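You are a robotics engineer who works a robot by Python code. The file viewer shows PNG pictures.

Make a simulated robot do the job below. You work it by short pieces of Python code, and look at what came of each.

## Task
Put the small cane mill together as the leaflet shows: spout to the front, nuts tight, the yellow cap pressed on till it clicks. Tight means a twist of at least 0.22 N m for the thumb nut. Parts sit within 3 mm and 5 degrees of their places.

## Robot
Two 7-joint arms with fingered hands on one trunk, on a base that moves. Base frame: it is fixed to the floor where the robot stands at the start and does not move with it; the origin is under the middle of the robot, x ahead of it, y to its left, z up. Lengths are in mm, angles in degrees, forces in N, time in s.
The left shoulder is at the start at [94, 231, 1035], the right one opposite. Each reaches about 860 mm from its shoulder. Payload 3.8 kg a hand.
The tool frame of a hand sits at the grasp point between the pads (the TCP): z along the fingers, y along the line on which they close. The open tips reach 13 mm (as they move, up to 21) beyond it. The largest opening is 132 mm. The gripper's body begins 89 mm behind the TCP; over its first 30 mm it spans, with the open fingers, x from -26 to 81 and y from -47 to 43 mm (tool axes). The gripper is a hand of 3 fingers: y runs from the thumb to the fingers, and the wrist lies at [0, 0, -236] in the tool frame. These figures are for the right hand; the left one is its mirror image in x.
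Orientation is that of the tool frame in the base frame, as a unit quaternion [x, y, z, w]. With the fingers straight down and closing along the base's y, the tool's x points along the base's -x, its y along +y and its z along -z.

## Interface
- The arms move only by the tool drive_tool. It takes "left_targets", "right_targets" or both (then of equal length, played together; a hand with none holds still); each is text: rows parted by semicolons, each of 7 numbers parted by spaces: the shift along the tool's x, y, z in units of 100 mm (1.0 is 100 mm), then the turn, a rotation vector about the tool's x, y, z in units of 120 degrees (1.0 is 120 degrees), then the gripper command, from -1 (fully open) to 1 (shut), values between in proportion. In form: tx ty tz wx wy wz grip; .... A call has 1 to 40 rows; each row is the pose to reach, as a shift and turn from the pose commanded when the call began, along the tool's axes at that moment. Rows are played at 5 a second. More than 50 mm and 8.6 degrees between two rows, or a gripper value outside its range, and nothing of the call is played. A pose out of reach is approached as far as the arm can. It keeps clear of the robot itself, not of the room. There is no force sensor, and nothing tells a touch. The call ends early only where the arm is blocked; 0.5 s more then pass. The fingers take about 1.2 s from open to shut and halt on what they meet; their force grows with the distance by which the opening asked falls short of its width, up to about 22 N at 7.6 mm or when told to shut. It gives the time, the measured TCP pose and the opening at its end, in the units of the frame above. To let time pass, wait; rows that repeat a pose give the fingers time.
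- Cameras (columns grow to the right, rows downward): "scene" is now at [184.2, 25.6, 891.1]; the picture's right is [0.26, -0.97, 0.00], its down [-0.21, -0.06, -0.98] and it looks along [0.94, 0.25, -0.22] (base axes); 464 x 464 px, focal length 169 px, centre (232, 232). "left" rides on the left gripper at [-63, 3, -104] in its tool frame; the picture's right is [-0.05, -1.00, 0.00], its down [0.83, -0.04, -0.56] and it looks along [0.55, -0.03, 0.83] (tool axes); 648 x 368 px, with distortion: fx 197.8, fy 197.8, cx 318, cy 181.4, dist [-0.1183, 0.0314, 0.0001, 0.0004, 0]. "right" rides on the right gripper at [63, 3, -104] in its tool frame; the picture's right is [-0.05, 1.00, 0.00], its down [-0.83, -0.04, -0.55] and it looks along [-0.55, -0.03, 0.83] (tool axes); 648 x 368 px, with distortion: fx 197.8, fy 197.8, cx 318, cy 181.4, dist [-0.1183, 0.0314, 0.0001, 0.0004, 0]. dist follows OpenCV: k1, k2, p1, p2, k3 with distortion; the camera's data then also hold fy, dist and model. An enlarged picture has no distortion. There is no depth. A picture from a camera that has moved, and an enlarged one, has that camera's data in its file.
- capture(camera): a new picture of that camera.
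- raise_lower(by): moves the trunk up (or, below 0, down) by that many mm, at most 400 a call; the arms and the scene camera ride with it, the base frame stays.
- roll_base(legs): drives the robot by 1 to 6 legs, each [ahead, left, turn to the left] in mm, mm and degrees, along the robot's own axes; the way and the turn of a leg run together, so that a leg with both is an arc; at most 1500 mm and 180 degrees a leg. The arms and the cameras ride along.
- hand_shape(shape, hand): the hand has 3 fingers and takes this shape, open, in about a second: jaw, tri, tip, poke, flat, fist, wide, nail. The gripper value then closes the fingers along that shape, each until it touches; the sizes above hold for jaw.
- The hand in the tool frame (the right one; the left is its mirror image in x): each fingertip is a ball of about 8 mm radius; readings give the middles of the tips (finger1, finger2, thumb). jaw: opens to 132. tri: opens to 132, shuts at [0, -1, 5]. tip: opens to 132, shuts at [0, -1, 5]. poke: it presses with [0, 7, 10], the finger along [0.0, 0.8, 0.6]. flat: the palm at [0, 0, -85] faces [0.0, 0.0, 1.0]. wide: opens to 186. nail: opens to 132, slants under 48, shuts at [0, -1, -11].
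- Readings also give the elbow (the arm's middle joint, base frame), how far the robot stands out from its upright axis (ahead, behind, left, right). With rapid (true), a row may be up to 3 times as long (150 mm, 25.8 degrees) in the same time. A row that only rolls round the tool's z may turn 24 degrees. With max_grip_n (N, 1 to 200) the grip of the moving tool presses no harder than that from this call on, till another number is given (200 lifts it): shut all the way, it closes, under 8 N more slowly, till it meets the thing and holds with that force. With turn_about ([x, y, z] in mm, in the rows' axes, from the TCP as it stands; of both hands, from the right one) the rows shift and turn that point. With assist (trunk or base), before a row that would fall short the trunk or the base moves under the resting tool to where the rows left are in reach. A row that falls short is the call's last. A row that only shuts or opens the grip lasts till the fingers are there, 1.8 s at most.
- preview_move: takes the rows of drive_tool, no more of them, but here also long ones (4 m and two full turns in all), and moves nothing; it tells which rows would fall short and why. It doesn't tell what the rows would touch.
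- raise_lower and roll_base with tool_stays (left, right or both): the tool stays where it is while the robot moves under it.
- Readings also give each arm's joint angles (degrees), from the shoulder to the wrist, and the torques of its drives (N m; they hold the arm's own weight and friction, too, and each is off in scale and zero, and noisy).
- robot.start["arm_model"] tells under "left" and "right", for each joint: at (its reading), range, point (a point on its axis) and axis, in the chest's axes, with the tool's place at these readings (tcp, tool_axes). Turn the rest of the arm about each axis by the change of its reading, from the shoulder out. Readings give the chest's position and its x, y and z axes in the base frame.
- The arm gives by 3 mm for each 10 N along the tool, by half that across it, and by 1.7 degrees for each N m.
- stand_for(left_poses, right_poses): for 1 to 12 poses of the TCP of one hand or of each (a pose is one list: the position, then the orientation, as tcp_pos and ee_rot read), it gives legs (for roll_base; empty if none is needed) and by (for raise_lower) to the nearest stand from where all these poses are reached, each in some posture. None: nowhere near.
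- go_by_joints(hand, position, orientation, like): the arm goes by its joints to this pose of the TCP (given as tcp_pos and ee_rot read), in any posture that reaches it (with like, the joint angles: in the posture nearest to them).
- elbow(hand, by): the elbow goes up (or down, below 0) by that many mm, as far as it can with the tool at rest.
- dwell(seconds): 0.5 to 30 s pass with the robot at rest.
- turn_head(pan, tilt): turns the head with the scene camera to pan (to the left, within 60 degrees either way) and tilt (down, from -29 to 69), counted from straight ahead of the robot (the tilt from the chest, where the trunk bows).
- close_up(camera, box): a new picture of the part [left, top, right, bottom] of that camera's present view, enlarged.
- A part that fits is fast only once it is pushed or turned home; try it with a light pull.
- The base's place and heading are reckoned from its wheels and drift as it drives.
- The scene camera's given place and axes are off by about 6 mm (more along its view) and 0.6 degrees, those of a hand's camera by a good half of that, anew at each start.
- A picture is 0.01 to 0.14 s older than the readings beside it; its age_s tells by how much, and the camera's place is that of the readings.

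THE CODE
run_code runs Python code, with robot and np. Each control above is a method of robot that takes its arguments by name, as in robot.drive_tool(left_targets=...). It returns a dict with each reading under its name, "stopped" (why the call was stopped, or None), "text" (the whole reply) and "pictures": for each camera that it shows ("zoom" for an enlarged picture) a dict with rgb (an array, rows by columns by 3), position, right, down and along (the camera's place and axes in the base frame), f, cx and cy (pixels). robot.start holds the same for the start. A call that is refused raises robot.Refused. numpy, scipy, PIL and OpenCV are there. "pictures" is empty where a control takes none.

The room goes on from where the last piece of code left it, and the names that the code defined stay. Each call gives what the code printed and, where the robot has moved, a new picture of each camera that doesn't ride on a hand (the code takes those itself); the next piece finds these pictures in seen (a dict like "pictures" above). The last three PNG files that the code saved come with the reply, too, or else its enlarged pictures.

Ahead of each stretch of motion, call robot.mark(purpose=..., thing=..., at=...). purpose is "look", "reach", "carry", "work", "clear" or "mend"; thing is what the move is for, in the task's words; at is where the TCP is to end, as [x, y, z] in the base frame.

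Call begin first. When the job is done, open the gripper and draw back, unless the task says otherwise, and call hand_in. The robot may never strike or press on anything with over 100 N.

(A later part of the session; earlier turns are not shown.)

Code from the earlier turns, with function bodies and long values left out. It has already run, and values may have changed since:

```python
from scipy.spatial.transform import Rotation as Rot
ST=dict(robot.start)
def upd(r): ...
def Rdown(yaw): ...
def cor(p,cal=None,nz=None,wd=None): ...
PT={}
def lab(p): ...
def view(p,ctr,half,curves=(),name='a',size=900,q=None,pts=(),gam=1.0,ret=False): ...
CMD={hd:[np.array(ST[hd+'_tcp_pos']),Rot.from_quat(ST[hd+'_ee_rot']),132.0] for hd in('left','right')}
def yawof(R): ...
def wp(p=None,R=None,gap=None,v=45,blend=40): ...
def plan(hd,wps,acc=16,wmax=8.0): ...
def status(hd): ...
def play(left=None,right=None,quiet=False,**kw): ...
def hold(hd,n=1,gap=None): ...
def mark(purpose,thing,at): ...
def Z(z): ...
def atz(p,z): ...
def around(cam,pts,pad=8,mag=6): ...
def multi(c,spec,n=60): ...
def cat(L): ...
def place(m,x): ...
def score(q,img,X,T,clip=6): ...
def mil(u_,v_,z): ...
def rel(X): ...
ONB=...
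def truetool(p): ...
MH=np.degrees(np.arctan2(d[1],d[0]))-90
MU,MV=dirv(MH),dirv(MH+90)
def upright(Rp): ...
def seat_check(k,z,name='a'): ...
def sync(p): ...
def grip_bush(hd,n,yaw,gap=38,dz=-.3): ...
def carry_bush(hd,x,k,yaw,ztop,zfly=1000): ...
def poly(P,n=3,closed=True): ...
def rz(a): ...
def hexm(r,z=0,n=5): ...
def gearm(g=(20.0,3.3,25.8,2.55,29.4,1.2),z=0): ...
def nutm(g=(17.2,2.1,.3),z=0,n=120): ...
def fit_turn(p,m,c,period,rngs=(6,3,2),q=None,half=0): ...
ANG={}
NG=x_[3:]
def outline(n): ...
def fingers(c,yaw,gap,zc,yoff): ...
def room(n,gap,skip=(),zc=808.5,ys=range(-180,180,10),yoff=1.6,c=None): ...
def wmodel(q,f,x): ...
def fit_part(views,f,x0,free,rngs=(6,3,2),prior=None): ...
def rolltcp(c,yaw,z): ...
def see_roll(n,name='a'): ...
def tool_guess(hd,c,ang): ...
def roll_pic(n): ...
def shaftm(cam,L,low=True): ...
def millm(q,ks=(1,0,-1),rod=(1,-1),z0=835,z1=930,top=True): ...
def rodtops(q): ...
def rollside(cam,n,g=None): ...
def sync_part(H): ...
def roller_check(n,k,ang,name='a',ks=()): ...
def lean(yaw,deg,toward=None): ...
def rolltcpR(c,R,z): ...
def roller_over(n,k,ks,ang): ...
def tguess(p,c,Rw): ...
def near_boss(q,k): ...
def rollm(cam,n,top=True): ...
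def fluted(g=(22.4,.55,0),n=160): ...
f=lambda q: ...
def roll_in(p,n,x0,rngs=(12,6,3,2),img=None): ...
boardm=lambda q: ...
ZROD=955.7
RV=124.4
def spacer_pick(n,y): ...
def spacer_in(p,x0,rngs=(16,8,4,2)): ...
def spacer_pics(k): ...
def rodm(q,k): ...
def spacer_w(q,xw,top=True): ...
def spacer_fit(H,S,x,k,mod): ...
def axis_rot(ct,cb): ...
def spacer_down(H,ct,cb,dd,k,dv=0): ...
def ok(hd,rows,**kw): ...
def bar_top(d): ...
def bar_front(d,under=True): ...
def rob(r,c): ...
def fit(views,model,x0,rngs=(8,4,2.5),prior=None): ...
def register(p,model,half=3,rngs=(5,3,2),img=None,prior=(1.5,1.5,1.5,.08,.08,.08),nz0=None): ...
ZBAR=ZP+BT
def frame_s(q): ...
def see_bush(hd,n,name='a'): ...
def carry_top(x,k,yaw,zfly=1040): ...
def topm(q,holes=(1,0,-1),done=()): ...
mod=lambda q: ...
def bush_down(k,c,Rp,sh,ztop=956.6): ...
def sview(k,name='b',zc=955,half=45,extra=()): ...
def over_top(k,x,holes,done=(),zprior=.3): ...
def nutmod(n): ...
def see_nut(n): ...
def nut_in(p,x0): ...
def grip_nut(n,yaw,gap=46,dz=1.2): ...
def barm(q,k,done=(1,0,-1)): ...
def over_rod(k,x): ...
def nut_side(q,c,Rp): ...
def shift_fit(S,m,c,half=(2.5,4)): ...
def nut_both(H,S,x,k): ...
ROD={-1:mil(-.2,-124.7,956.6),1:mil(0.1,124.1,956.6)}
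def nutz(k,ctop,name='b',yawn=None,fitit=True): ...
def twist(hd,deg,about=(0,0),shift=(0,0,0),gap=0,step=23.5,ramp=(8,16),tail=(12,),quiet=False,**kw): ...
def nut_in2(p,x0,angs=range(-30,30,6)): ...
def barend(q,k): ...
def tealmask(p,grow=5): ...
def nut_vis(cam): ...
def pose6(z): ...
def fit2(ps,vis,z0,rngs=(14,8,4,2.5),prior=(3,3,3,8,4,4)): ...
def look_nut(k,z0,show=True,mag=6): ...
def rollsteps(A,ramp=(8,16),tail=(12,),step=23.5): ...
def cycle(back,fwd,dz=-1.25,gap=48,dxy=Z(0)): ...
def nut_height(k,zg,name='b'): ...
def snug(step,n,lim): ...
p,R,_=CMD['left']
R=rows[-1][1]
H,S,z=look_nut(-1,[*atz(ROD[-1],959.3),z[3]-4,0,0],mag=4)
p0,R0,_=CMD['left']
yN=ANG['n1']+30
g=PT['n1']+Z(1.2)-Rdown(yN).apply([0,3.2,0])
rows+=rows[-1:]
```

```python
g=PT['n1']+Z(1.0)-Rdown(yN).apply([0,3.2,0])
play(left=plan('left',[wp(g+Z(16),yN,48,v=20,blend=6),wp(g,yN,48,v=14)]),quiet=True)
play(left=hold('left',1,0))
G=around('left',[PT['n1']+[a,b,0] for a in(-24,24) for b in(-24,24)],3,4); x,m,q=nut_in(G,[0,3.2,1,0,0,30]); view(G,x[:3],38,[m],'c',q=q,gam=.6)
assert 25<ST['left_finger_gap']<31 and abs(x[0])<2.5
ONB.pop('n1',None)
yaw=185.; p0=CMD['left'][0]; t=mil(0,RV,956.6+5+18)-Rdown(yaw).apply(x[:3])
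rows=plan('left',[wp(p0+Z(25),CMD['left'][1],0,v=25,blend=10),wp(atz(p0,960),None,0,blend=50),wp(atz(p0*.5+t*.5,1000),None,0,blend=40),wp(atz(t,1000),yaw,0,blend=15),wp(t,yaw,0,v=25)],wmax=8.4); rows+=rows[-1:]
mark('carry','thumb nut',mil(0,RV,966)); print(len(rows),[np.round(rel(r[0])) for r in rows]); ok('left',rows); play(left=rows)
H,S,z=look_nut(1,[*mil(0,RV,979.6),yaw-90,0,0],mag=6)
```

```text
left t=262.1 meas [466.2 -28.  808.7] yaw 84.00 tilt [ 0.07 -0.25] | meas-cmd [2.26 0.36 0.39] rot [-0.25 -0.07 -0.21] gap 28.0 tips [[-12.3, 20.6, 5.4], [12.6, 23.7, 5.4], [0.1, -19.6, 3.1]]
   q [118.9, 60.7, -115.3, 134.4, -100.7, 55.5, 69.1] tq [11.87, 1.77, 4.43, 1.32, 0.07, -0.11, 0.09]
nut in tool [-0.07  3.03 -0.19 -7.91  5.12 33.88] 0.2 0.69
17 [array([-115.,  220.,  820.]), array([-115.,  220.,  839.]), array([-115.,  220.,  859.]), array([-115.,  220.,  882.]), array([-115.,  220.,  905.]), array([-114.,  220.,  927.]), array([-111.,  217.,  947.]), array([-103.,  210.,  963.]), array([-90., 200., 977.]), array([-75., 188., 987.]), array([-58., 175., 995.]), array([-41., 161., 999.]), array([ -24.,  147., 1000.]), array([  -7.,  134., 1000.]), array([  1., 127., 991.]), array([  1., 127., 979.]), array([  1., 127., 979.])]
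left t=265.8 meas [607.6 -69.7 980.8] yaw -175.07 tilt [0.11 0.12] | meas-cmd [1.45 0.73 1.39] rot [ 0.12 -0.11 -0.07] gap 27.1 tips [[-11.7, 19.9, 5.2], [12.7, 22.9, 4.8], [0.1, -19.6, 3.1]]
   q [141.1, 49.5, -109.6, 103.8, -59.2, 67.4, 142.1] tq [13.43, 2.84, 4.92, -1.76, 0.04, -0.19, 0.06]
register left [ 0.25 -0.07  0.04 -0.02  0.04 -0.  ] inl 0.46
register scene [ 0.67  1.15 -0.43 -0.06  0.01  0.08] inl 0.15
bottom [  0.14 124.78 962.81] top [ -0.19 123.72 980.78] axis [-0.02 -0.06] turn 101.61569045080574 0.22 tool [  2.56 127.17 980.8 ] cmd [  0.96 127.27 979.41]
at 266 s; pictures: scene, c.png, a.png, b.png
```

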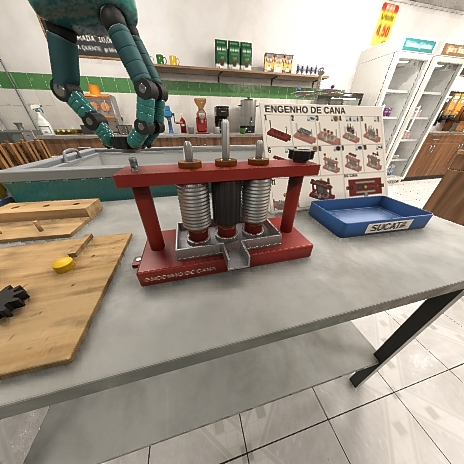

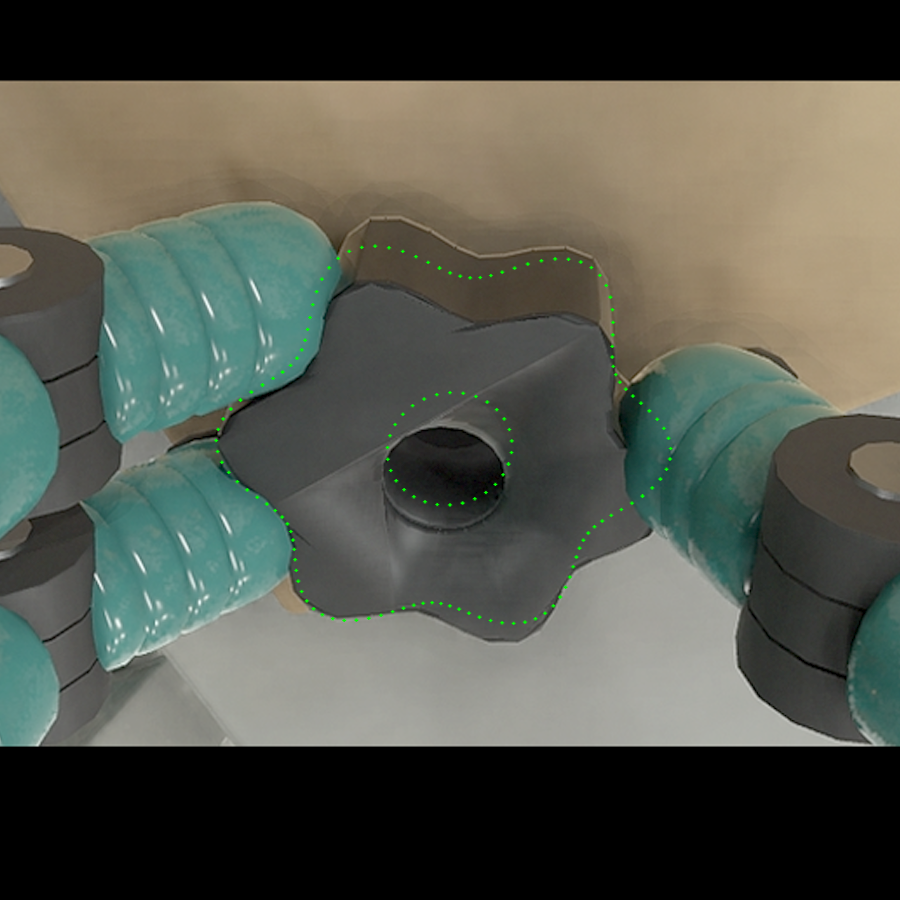

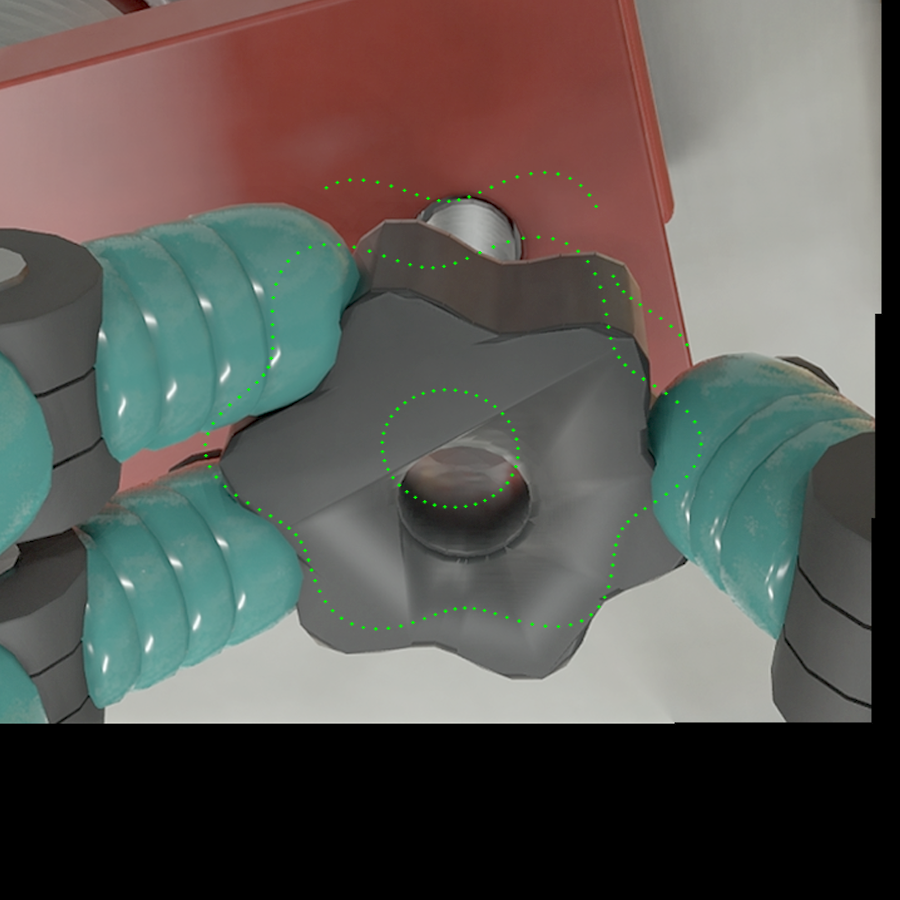

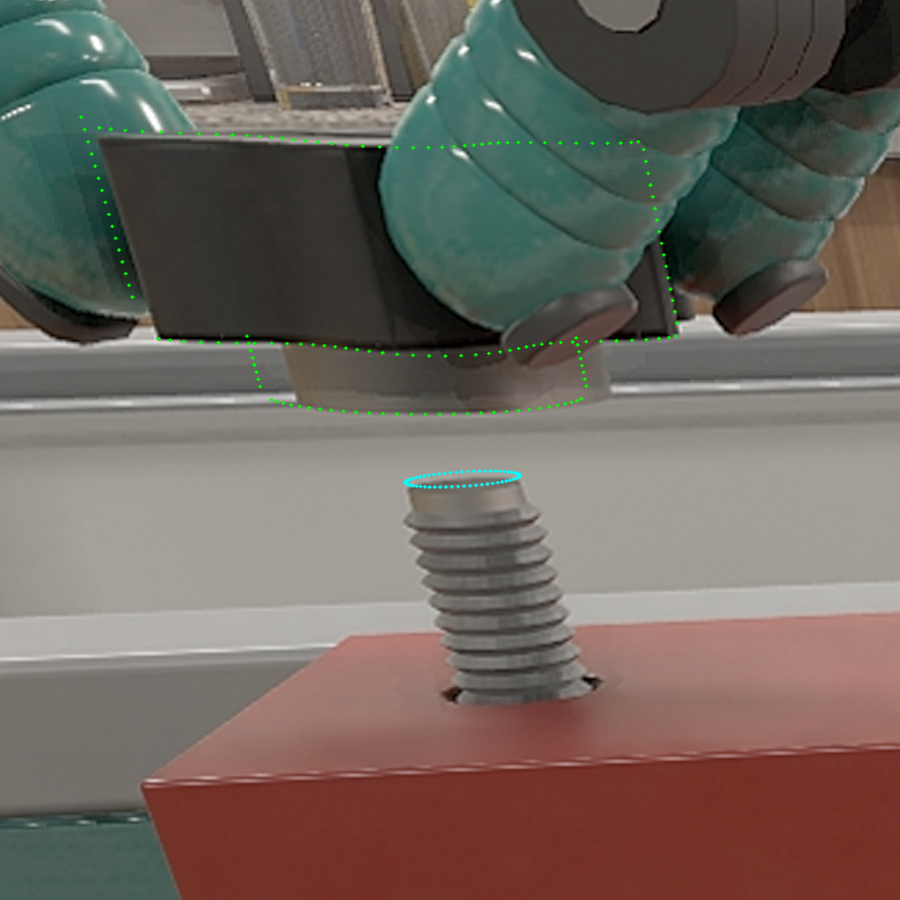

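```python
def refit_nut(H,S,k,z0,dxy=(-4,0,4),angs=(-20,-10,0,10,20)):
    cands=[]; views=[(cor(p),lab(p),tealmask(p)) for p in(H,S)]
    c_,R_=pose6(z0); q=views[0][0]; m=cat([nutm(NG),multi([0,0,0],[(5.3,0)],60)])
    for dx in np.arange(-7,7.1,.7):
        for dy in np.arange(-7,7.1,.7):
            for a in np.arange(-30,30,4): cands.append((score(q,lab(H),*place(m,[z0[0]+dx,z0[1]+dy,z0[2],z0[3]+a])),dx,dy,a))
    cands.sort(reverse=True); best=None
    for s_,dx,dy,a in cands[:4]:
        z,i,ms=fit2([H,S],nut_vis,[z0[0]+dx,z0[1]+dy,z0[2],z0[3]+a,0,0])
        if best is None or i['inl']>best[1]['inl']: best=(z,i,ms)
    z,i,ms=best; c,Rp=pose6(z); P,R=truetool(H); print('bottom',rel(c+Rp.apply([0,0,-18])),'top',rel(c),'axis',Rp.apply([0,0,1])@np.array([MU,MV]).T,'turn',z[3],i['inl'],'in tool',R.inv().apply(c-P))
    view(H,c,35,[ms[0],multi(ROD[k],[(5.7,ZBAR-956.6)],30)],'a',gam=.6); view(S,mil(0,k*RV,ZROD+3),35,[ms[1],multi(ROD[k],[(4,0)])],'b',gam=.7); return z
z=refit_nut(H,S,1,[*mil(2,123.5,980.8),85,0,0])
```

```text
bottom [  5.2  123.93 961.85] top [  5.39 123.41 979.84] axis [ 0.01 -0.03] turn 87.42306394510616 0.52 in tool [3.82 2.75 0.97]
at 266 s; pictures: a.png, b.png
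```

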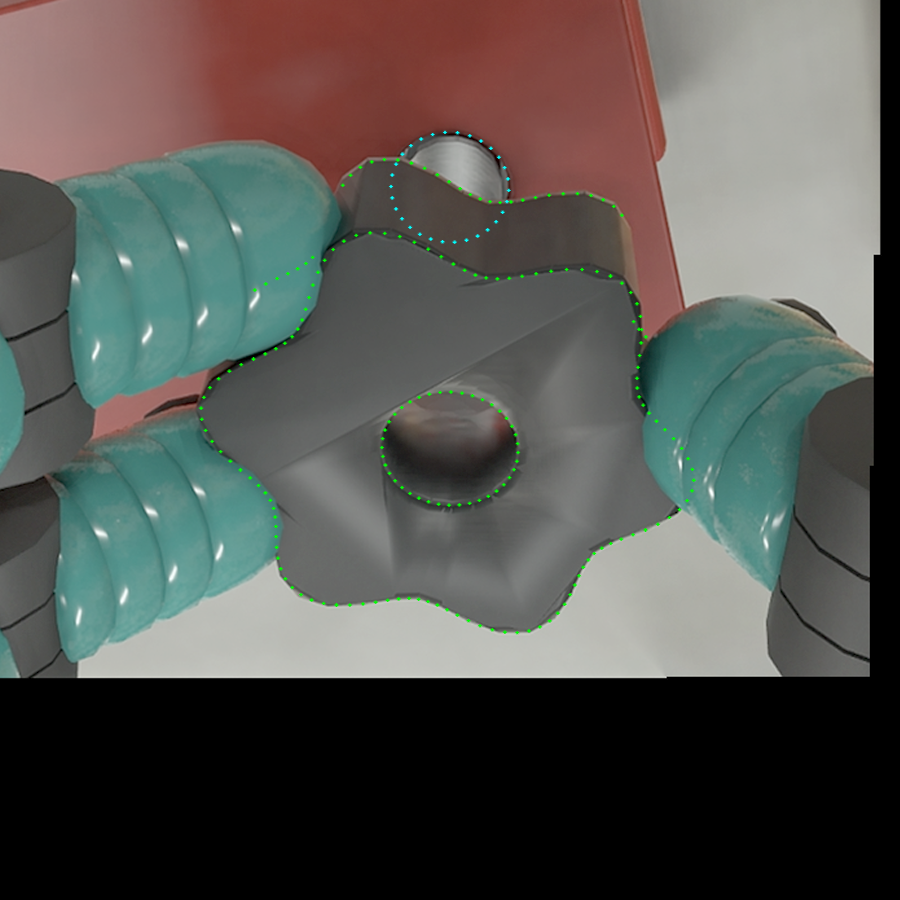

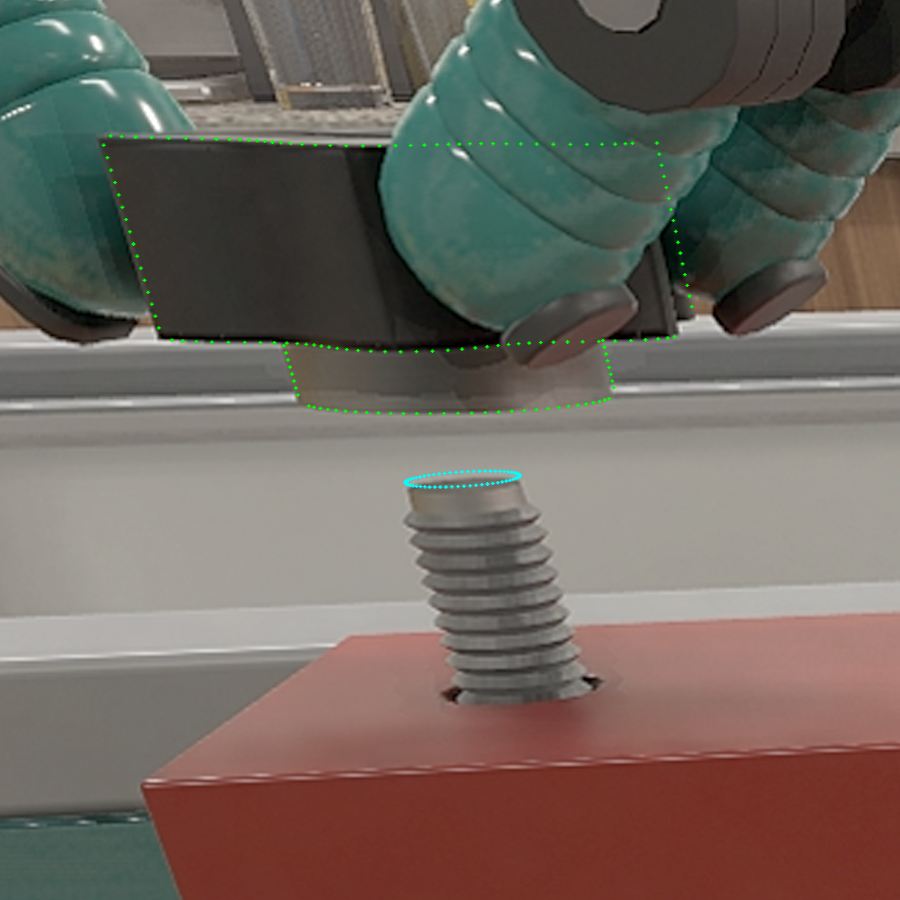

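```python
sync(H); ROD[1]=mil(.15,124.2,956.6)
c,Rp=pose6(z); b=c+Rp.apply([0,0,-15]); d=ROD[1]-b; d[2]=-4.0; p0,R0,_=CMD['left']
mark('carry','thumb nut',p0+d-Z(11))
play(left=plan('left',[wp(p0+d,R0,0,v=4)])); 
H,S,z=look_nut(1,z+[*d,0,0,0],mag=4)
```

```text
sync left [1.52 0.51 1.39] [ 0.01 -0.06 -0.14] -> [-0.01 -0.    0.01]
left t=266.5 meas [602.  -71.4 977.5] yaw -175.19 tilt [0.11 0.  ] | meas-cmd [-0.83  0.1   0.7 ] rot [ 0.02 -0.11 -0.19] gap 27.1 tips [[-11.7, 19.9, 5.2], [12.7, 22.9, 4.8], [0.1, -19.6, 3.1]]
   q [141.1, 49.9, -109.9, 105.5, -59.8, 66.6, 143.1] tq [13.54, 2.25, 4.54, -1.84, 0.11, -0.06, 0.08]
register left [ 0.53 -0.99  0.15 -0.    0.02 -0.08] inl 0.46
register scene [ 0.65  1.16 -0.43 -0.06  0.01  0.08] inl 0.18
bottom [  0.08 124.66 958.2 ] top [  0.08 124.2  976.19] axis [-0.   -0.03] turn 87.6361229095552 0.48 tool [ -3.4  128.1  978.21] cmd [ -2.52 127.53 976.8 ]
at 267 s; pictures: scene, a.png, b.png
```

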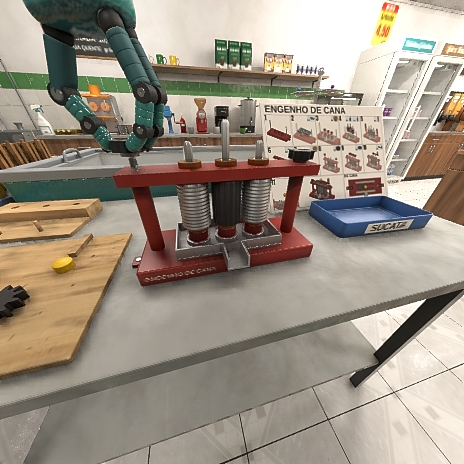

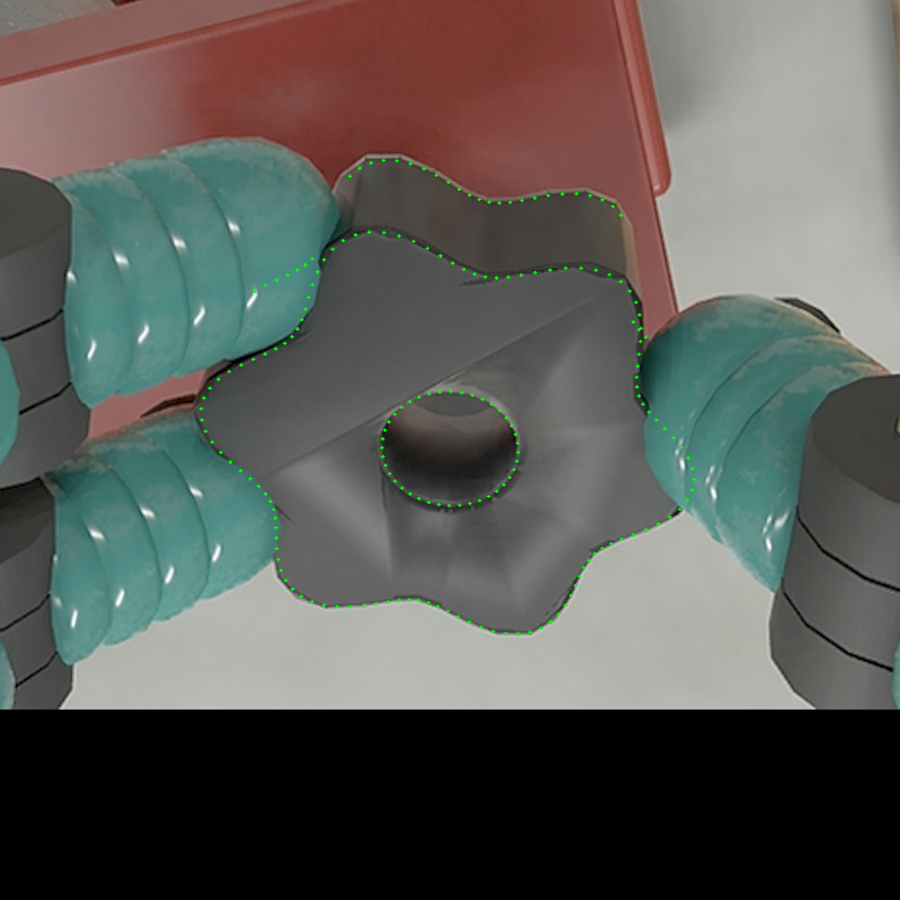

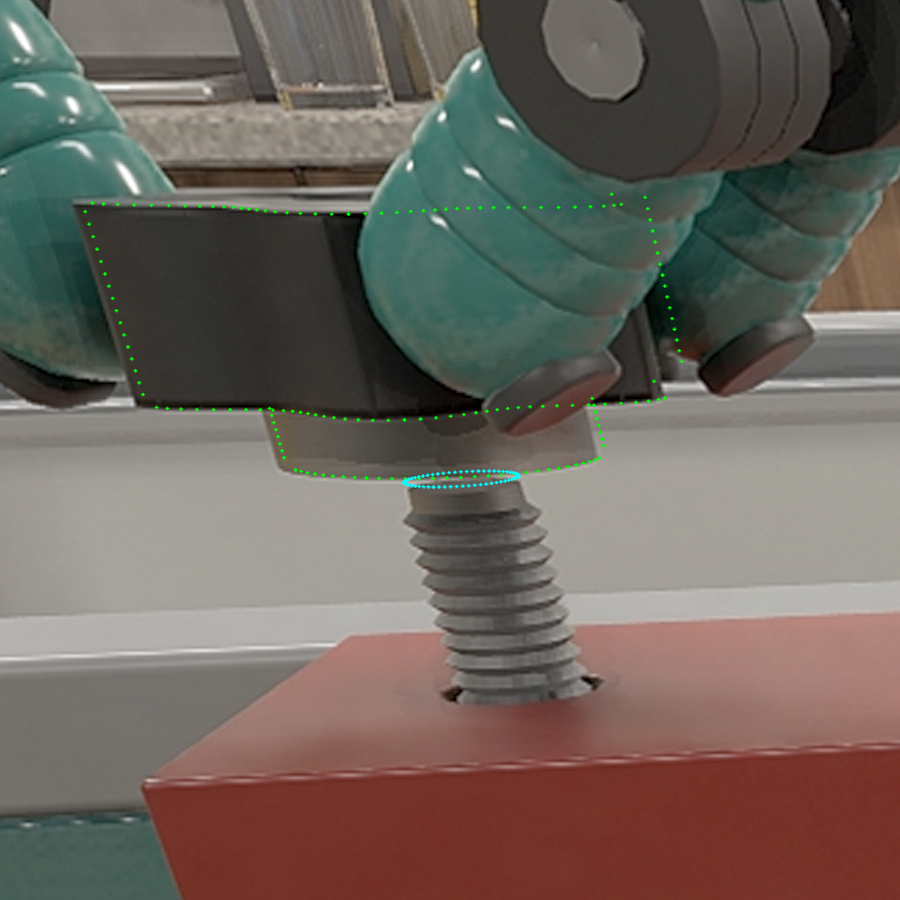

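```python
p0,R0,_=CMD['left']; p1=p0+.25*MU-1.0*MV-Z(1); p2=p1-Z(958.2-1-947.4+.6)
play(left=plan('left',[wp(p1,R0,0,v=1.5,blend=.3),wp(p1-Z(3.5),R0,0,v=2,blend=.3),wp(p2,R0,0,v=3.5)]))
H,S,z=look_nut(1,[*atz(ROD[1],965.5),*z[3:]],mag=4); c,Rp=pose6(z); P,R=truetool(H); print(R.inv().apply(c-P))
```

```text
left t=267.8 meas [603.2 -73.1 966.1] yaw -175.07 tilt [0.1  0.23] | meas-cmd [-0.24 -0.76  0.7 ] rot [ 0.24 -0.1  -0.08] gap 26.7 tips [[-12.3, 19.4, 4.3], [12.3, 23.2, 4.2], [-0.3, -20.1, 3.9]]
   q [140.2, 49.1, -110.3, 105.6, -60.8, 65.4, 143.8] tq [13.13, 2.14, 4.99, -0.98, 0.59, -0.61, 0.06]
register left [ 0.17  0.42 -0.06 -0.01  0.03 -0.02] inl 0.45
register scene [ 0.7   1.16 -0.44 -0.06  0.01  0.08] inl 0.17
bottom [  0.46 124.25 946.95] top [  0.38 124.23 964.95] axis [-0. -0.] turn 86.98860245464222 0.54 tool [ -2.52 127.05 965.18] cmd [ -2.27 126.53 965.4 ]
[3.61 1.82 0.24]
at 268 s; pictures: scene, a.png, b.png
```

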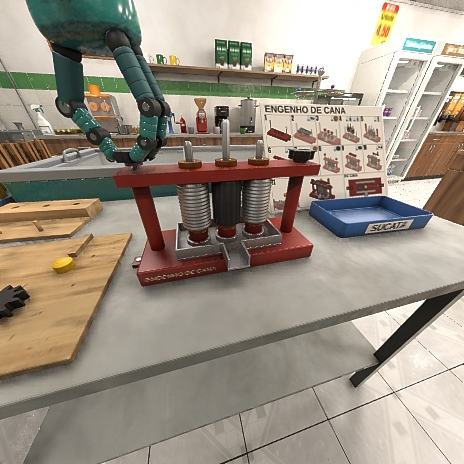

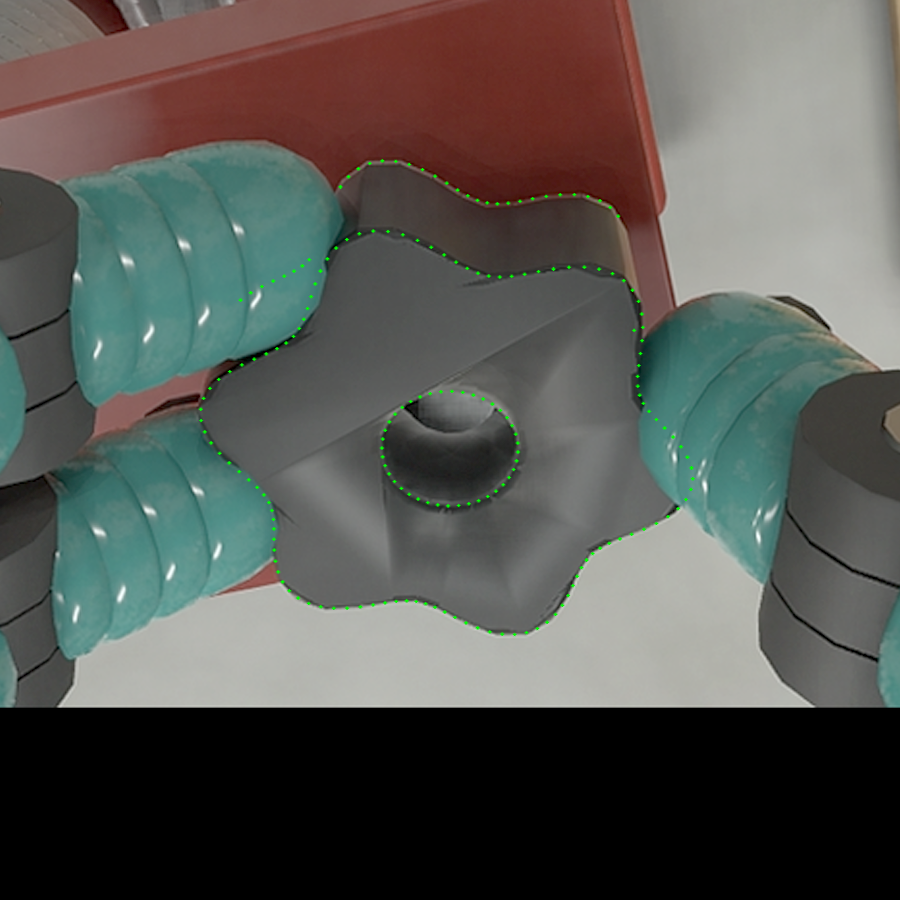

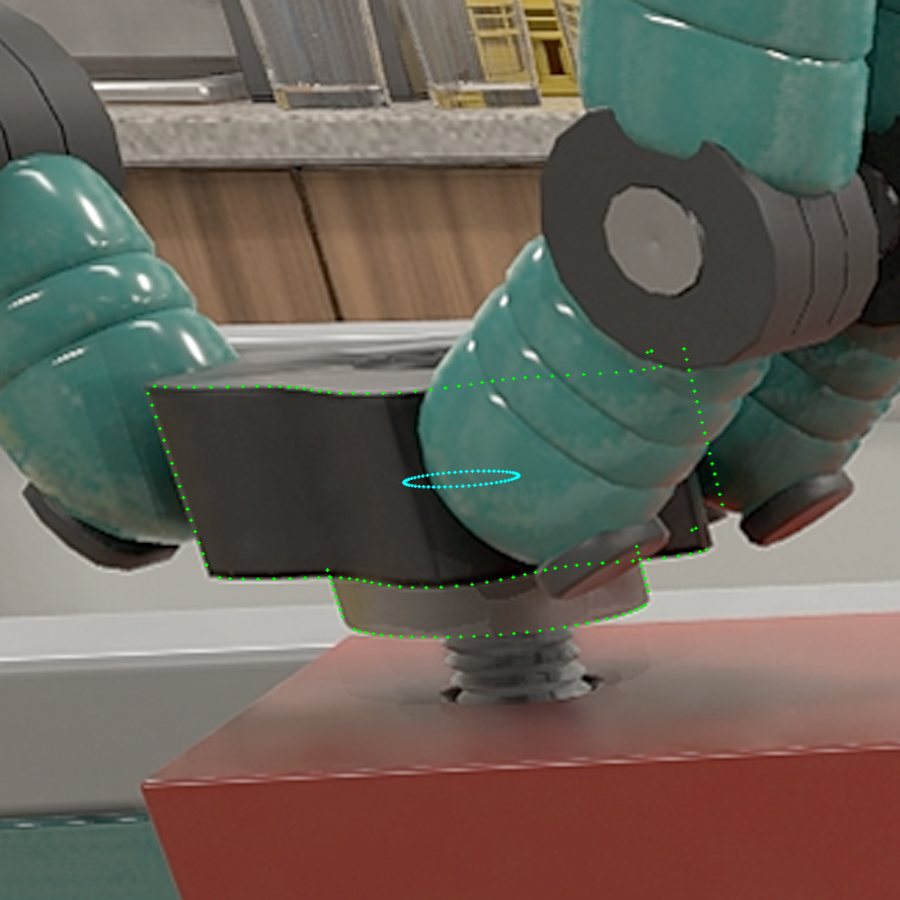

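```python
mark('work','thumb nut',CMD['left'][0]-Z(.8))
twist('left',300,about=(3.5,1.8),shift=-Z(.8))
H,S,z=look_nut(1,[*atz(ROD[1],963.7),z[3]-298,0,0],mag=4); print('lag',(z[3]-(yawof(CMD['left'][1])-90)+30)%60-30)
```

```text
left t=271.2 meas [603.5 -76.4 964.9] yaw -115.07 tilt [0. 0.] | meas-cmd [-0.47 -0.16  0.29] rot [ 0.01  0.   -0.07] gap 26.4 tips [[-11.8, 17.7, 4.1], [12.3, 23.2, 4.2], [-0.3, -20.1, 3.9]]
   q [116.3, 50.3, -78.6, 105.7, -77.5, 86.9, -147.2] tq [15.58, 3.61, 7.54, -0.36, 0.04, -0.43, 0.05]
register left [ 0.74 -0.22 -0.75 -0.01  0.02  0.05] inl 0.46
register scene [ 0.63  1.2  -0.4  -0.06  0.01  0.08] inl 0.14
bottom [  0.82 124.27 945.68] top [  0.71 124.2  963.68] axis [-0.01 -0.  ] turn -213.02006682058413 0.55 tool [ -3.61 122.63 964.74] cmd [ -3.25 122.72 964.61]
lag -8.025073863573539
at 271 s; pictures: scene, a.png, b.png
```

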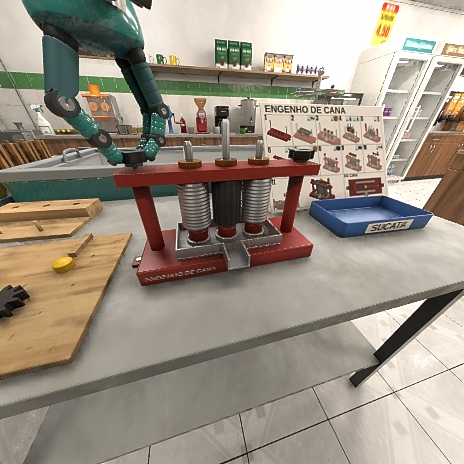

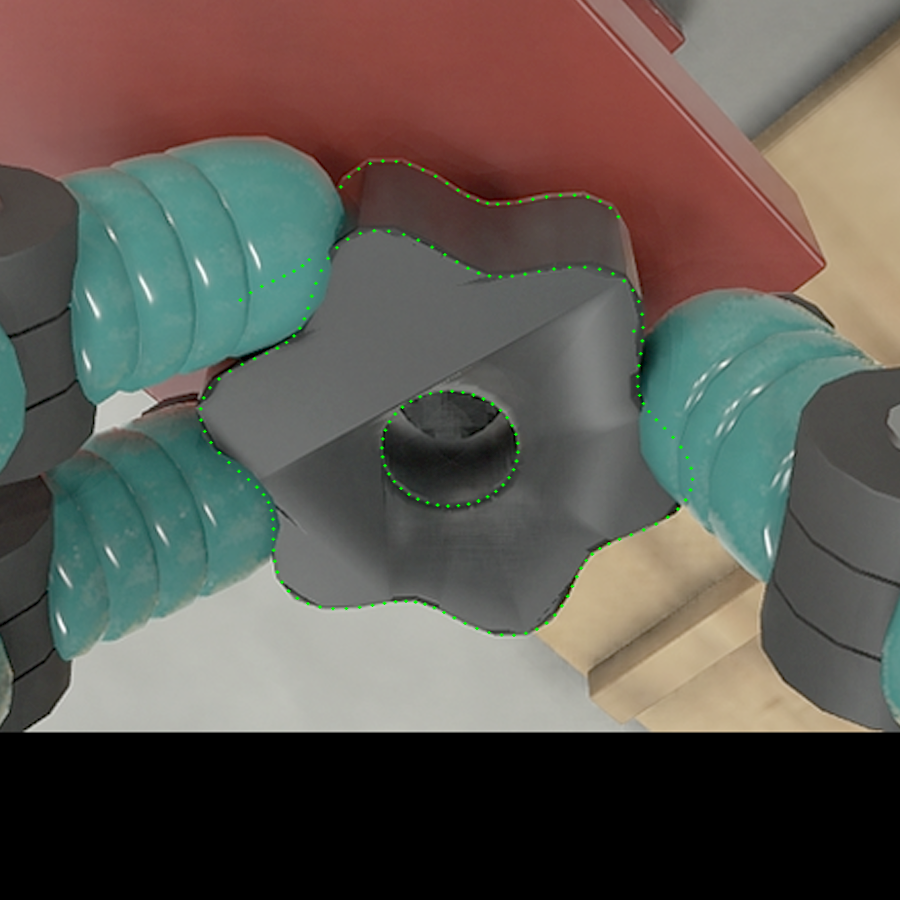

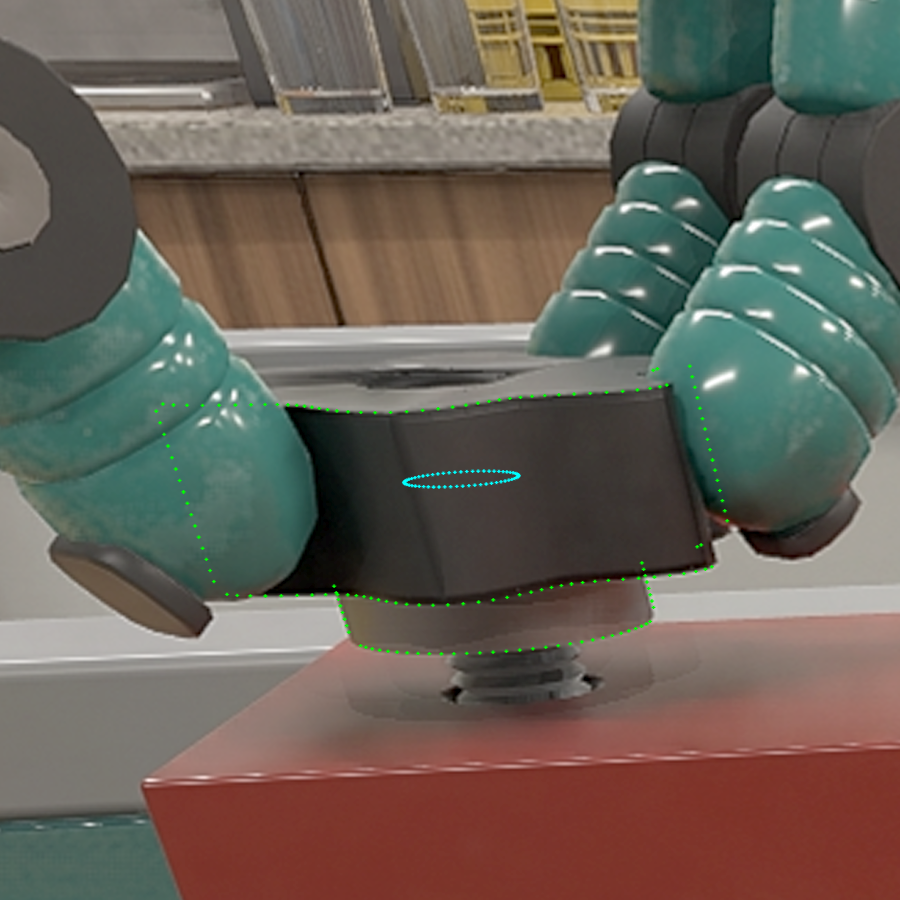

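```python
def about_rows(rows,about,hd='left',**kw):
    """rows: (shift of the pivot in base axes, turn clockwise from above, gap)"""
    p,R,_=CMD[hd]; ab=np.array([about[0],about[1],0.])
    t='; '.join(' '.join(f'{v:.6f}' for v in [*(R.inv().apply(s)/100),0,0,a/120,np.clip(1-g/66,-1,1)]) for s,a,g in rows)
    r=upd(robot.drive_tool(**{hd+'_targets':t},turn_about=[float(v) for v in ab],**kw)); s,a,g=rows[-1]
    Rn=R*Rot.from_euler('z',a,degrees=True); CMD[hd]=[p+R.apply(ab)+s-Rn.apply(ab),Rn,g]
    if r['stopped']: print('STOPPED',r['stopped'],r['text']); status(hd); raise RuntimeError('stopped')
    status(hd)
def cycle2(back,fwd,about,d=-Z(1.25),gap=50):
    about_rows([(Z(0),0,gap)]+[(d,-a,gap) for a in rollsteps(back)]+[(d,-back,0)]+[(d,a-back,0) for a in rollsteps(fwd)],about)
zb=945.68; AB=(3.5,1.8)
for j in range(3):
    mark('work','thumb nut',CMD['left'][0]-Z(1.25))
    cycle2(300,300,AB); zb=nut_height(1,zb-1.25)
    if ST['left_joint torques'][6]<-.12 or abs(zb-(945.68-1.25*(j+1)))>.6: break
H,S,z=look_nut(1,[*atz(ROD[1],zb+18),z[3]-900+1080,0,0],mag=4); print('lag',(z[3]-(yawof(CMD['left'][1])-90)+30)%60-30)
```

```text
left t=280.1 meas [603.2 -77.6 962.5] yaw -115.16 tilt [ 0.12 -0.19] | meas-cmd [-0.77 -1.36 -0.86] rot [-0.18 -0.12 -0.17] gap 24.9 tips [[-12.0, 17.4, 4.9], [12.5, 21.3, 4.5], [-0.3, -20.1, 3.9]]
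   q [115.4, 50.0, -78.9, 105.7, -78.1, 86.2, -147.4] tq [15.63, 5.43, 6.67, -1.04, -0.08, 0.45, 0.02]
register scene [ 0.74  1.11 -0.41 -0.06  0.01  0.08] inl 0.14
hub bottom 944.4335984817749 0.9
left t=289.0 meas [604.4 -78.2 961.5] yaw -115.32 tilt [ 0.06 -0.1 ] | meas-cmd [ 0.43 -1.96 -0.61] rot [-0.09 -0.06 -0.33] gap 24.8 tips [[-11.9, 16.0, 4.7], [12.5, 21.3, 4.5], [-0.5, -21.1, 3.9]]
   q [116.2, 50.2, -78.8, 105.8, -77.7, 86.5, -147.4] tq [16.23, 4.5, 6.18, -0.69, -0.12, 0.58, 0.06]
register scene [ 0.73  1.11 -0.46 -0.06  0.01  0.08] inl 0.14
hub bottom 943.2649877435156 0.7
left t=298.1 meas [604.6 -78.  960.1] yaw -115.16 tilt [ 0.18 -0.29] | meas-cmd [ 0.63 -1.76 -0.76] rot [-0.28 -0.18 -0.17] gap 25.9 tips [[-12.1, 16.2, 4.5], [12.5, 21.3, 4.5], [-0.4, -21.5, 2.9]]
   q [115.0, 50.0, -78.5, 105.9, -78.5, 86.3, -147.2] tq [15.68, 5.41, 6.57, -1.04, -0.42, 0.56, 0.02]
register scene [ 0.72  1.2  -0.39 -0.06  0.01  0.08] inl 0.12
hub bottom 941.989480201989 0.55
register left [-0.08 -0.76 -0.45 -0.    0.02 -0.08] inl 0.42
register scene [ 0.72  1.21 -0.4  -0.06  0.01  0.08] inl 0.13
bottom [  0.57 124.02 941.93] top [  0.51 123.98 959.93] axis [-0. -0.] turn -29.469279308137946 0.52 tool [ -4.11 121.06 959.83] cmd [ -3.25 122.72 960.86]
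lag -4.474286351127347
at 298 s; pictures: scene, a.png, b.png
```

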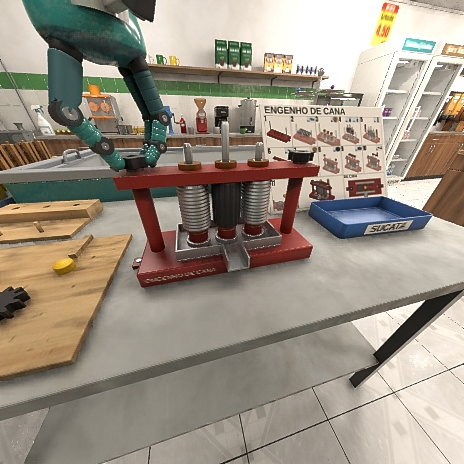

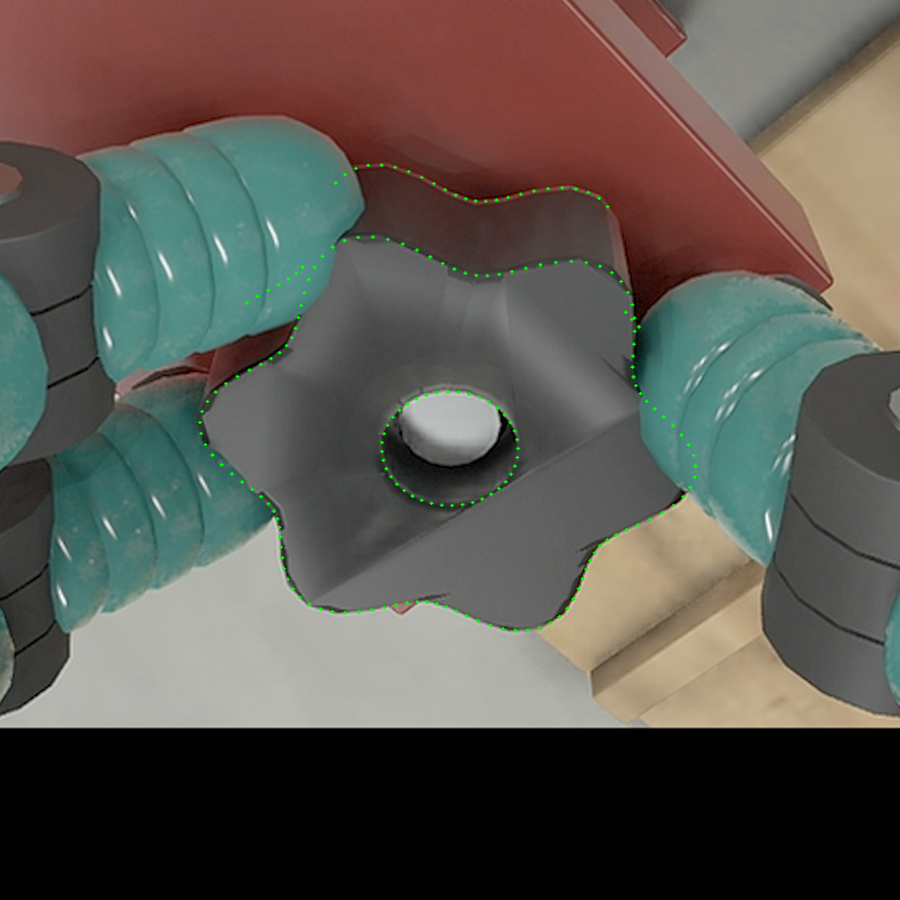

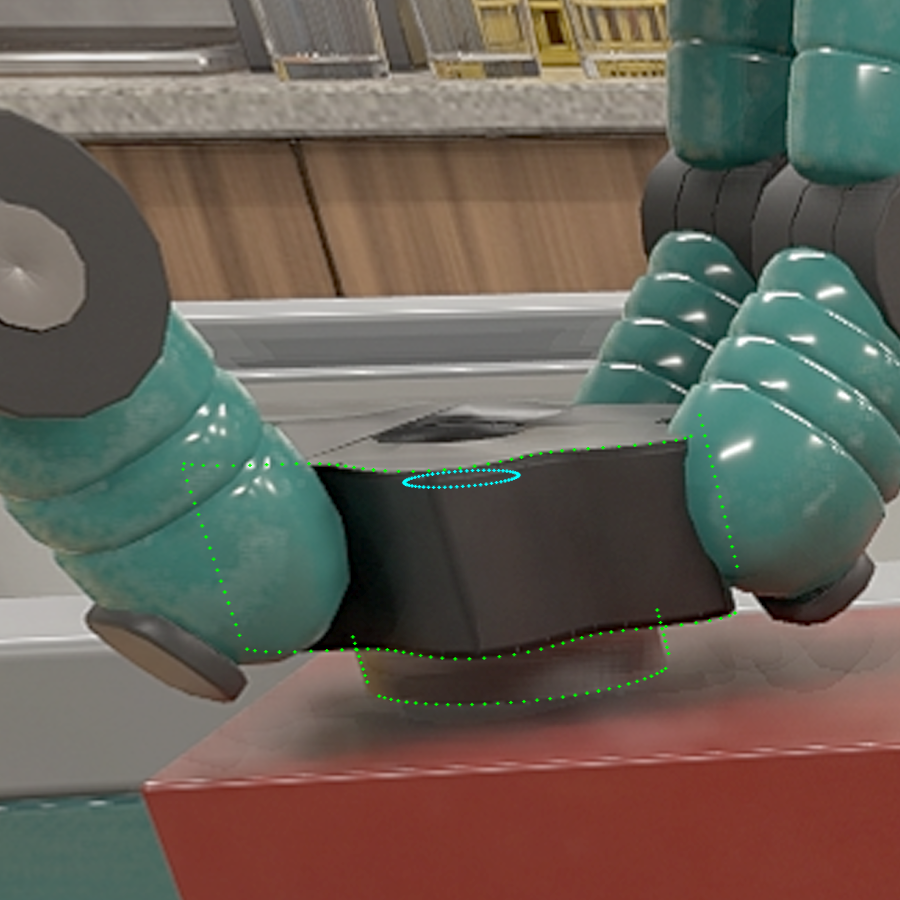

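```python
mark('work','thumb nut',CMD['left'][0])
p,R,_=CMD['left']; piv=p+R.apply([*AB,0]); y0=yawof(R)
p1=atz(piv+.2*MU,p[2]+.2); back=180.5+4-y0
rows=[(p,R,50)]+[(p1,rz(a)*R,50) for a in rollsteps(back)]; R=rows[-1][1]; rows+=[(p1,R,0)]+[(p1,rz(-a)*R,0) for a in rollsteps(235)]
print(back,len(rows)); play(left=rows)
H,S,z=look_nut(1,[*atz(ROD[1],959.2),z[3]-228,0,0],mag=4); print('lag',(z[3]-(yawof(CMD['left'][1])-90)+30)%60-30)
```

```text
299.4949929570106 29
left t=306.4 meas [607.2 -73.7 961.4] yaw -50.82 tilt [ 0.05 -0.15] | meas-cmd [-0.07  0.05  0.34] rot [-0.15 -0.04 -0.32] gap 27.1 tips [[-12.3, 17.9, 4.9], [12.2, 16.8, 4.9], [0.6, -25.2, 3.3]]
   q [119.3, 51.0, -83.1, 105.3, -75.9, 83.6, -84.4] tq [15.95, 2.71, 7.14, -0.63, 0.29, -0.76, 0.11]
register left [ 0.66  0.32  0.28 -0.01 -0.   -0.07] inl 0.33
register scene [ 0.77  1.07 -0.39 -0.06  0.01  0.07] inl 0.11
bottom [  0.29 124.1  940.99] top [  0.38 124.11 958.99] axis [0.01 0.  ] turn -253.12962243227167 0.52 tool [  1.4  125.29 960.2 ] cmd [  0.74 123.78 961.06]
lag 7.37037756772844
at 306 s; pictures: scene, a.png, b.png
```

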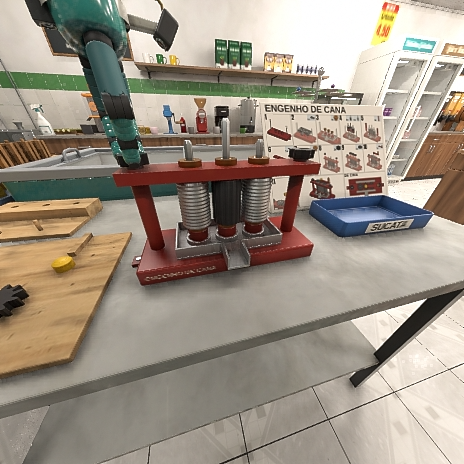

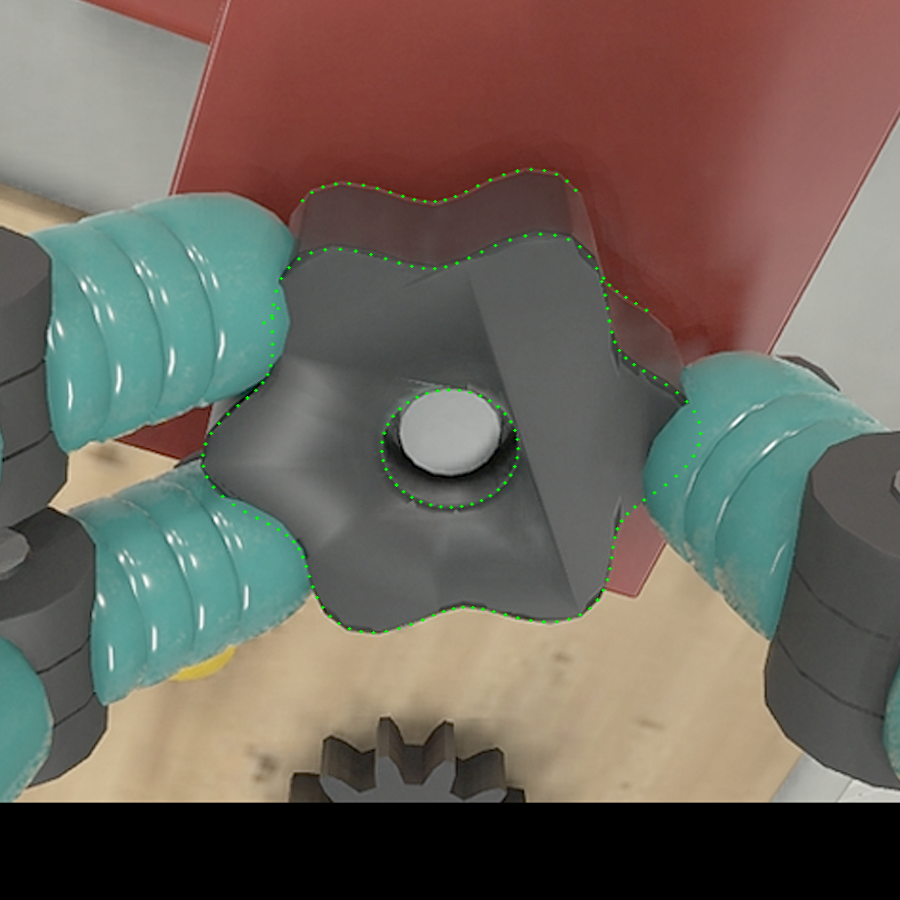

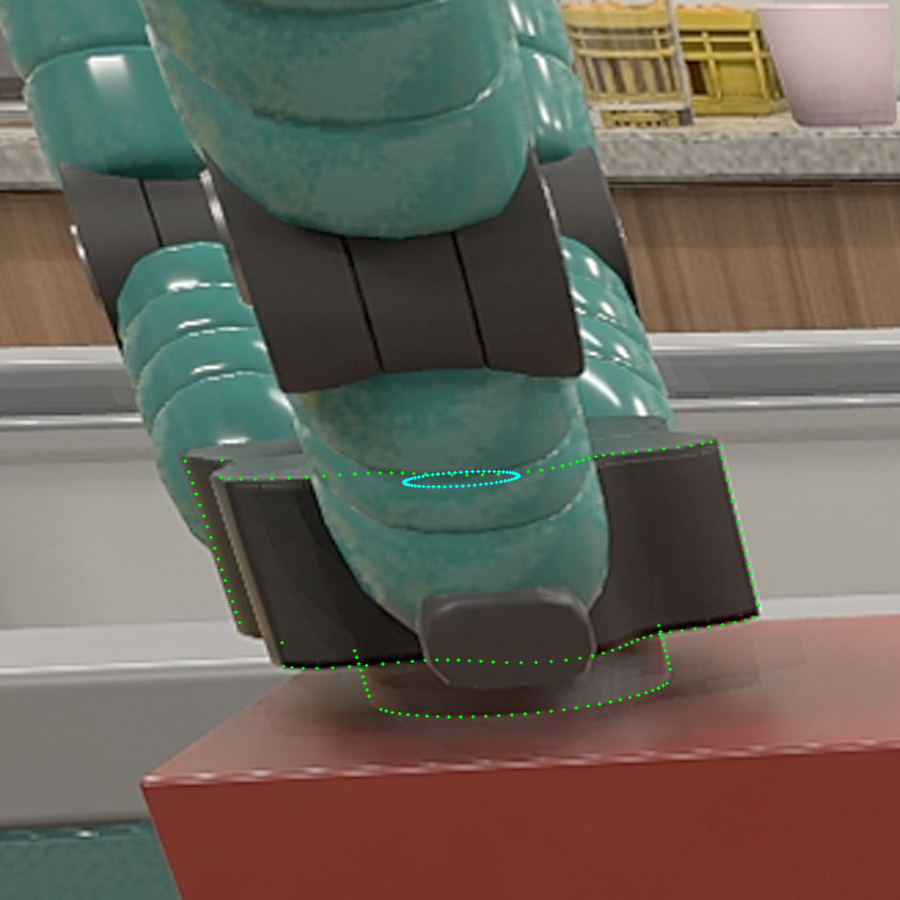

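```python
p,R,_=CMD['left']; p1=p-.3*MU-.3*MV
rows=[(p,R,48)]+[(p1,rz(a)*R,48) for a in rollsteps(127.4)]; R=rows[-1][1]; rows+=[(p1,R,0)]+[(p1,rz(-a)*R,0) for a in(8,24,44,62,76,86,94,100)]
play(left=rows)
snug(12,2,-.33)
H,S,z=look_nut(1,[*atz(ROD[1],958.8),z[3]-95,0,0],mag=4); print('lag',(z[3]-(yawof(CMD['left'][1])-90)+30)%60-30)
```

```text
left t=312.2 meas [603.9 -71.4 961.1] yaw -22.49 tilt [0.02 0.11] | meas-cmd [-3.2   2.74  0.04] rot [ 0.11 -0.01  0.61] gap 26.2 tips [[-12.2, 18.9, 5.2], [11.8, 14.5, 5.8], [0.7, -23.5, 2.7]]
   q [119.7, 50.8, -84.4, 105.3, -75.6, 82.9, -56.1] tq [15.78, 1.87, 8.24, -0.22, 0.1, -1.91, -0.23]
left t=312.9 meas [604.1 -71.6 960.5] yaw -34.44 tilt [0.14 0.44] | meas-cmd [-3.    2.54 -0.56] rot [ 0.44 -0.13  0.66] gap 26.2 tips [[-12.2, 18.9, 5.2], [11.9, 13.8, 3.6], [0.0, -23.0, 3.8]]
   q [119.6, 51.0, -84.3, 105.6, -75.9, 82.9, -68.0] tq [16.03, 0.97, 8.71, -0.01, 0.33, -2.21, -0.28]
left t=313.6 meas [603.9 -69.2 961.2] yaw -46.16 tilt [-0.02  0.26] | meas-cmd [-3.2   4.94  0.14] rot [0.26 0.02 0.94] gap 25.6 tips [[-11.9, 19.9, 6.1], [12.0, 13.6, 4.3], [0.1, -23.6, 3.0]]
   q [118.6, 50.8, -83.0, 105.3, -76.3, 84.0, -79.9] tq [16.33, -0.35, 8.42, 0.04, 0.44, -2.22, -0.39]
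register left [ 1.07  0.62 -0.29 -0.   -0.01 -0.  ] inl 0.37
register scene [ 0.62  1.18 -0.15 -0.06  0.01  0.08] inl 0.13
bottom [  0.78 124.23 940.96] top [  0.68 124.21 958.96] axis [-0.01 -0.  ] turn -350.74121504071246 0.5 tool [  0.83 128.73 960.72] cmd [  0.44 123.48 961.06]
lag 26.358784959287618
at 314 s; pictures: scene, a.png, b.png
```

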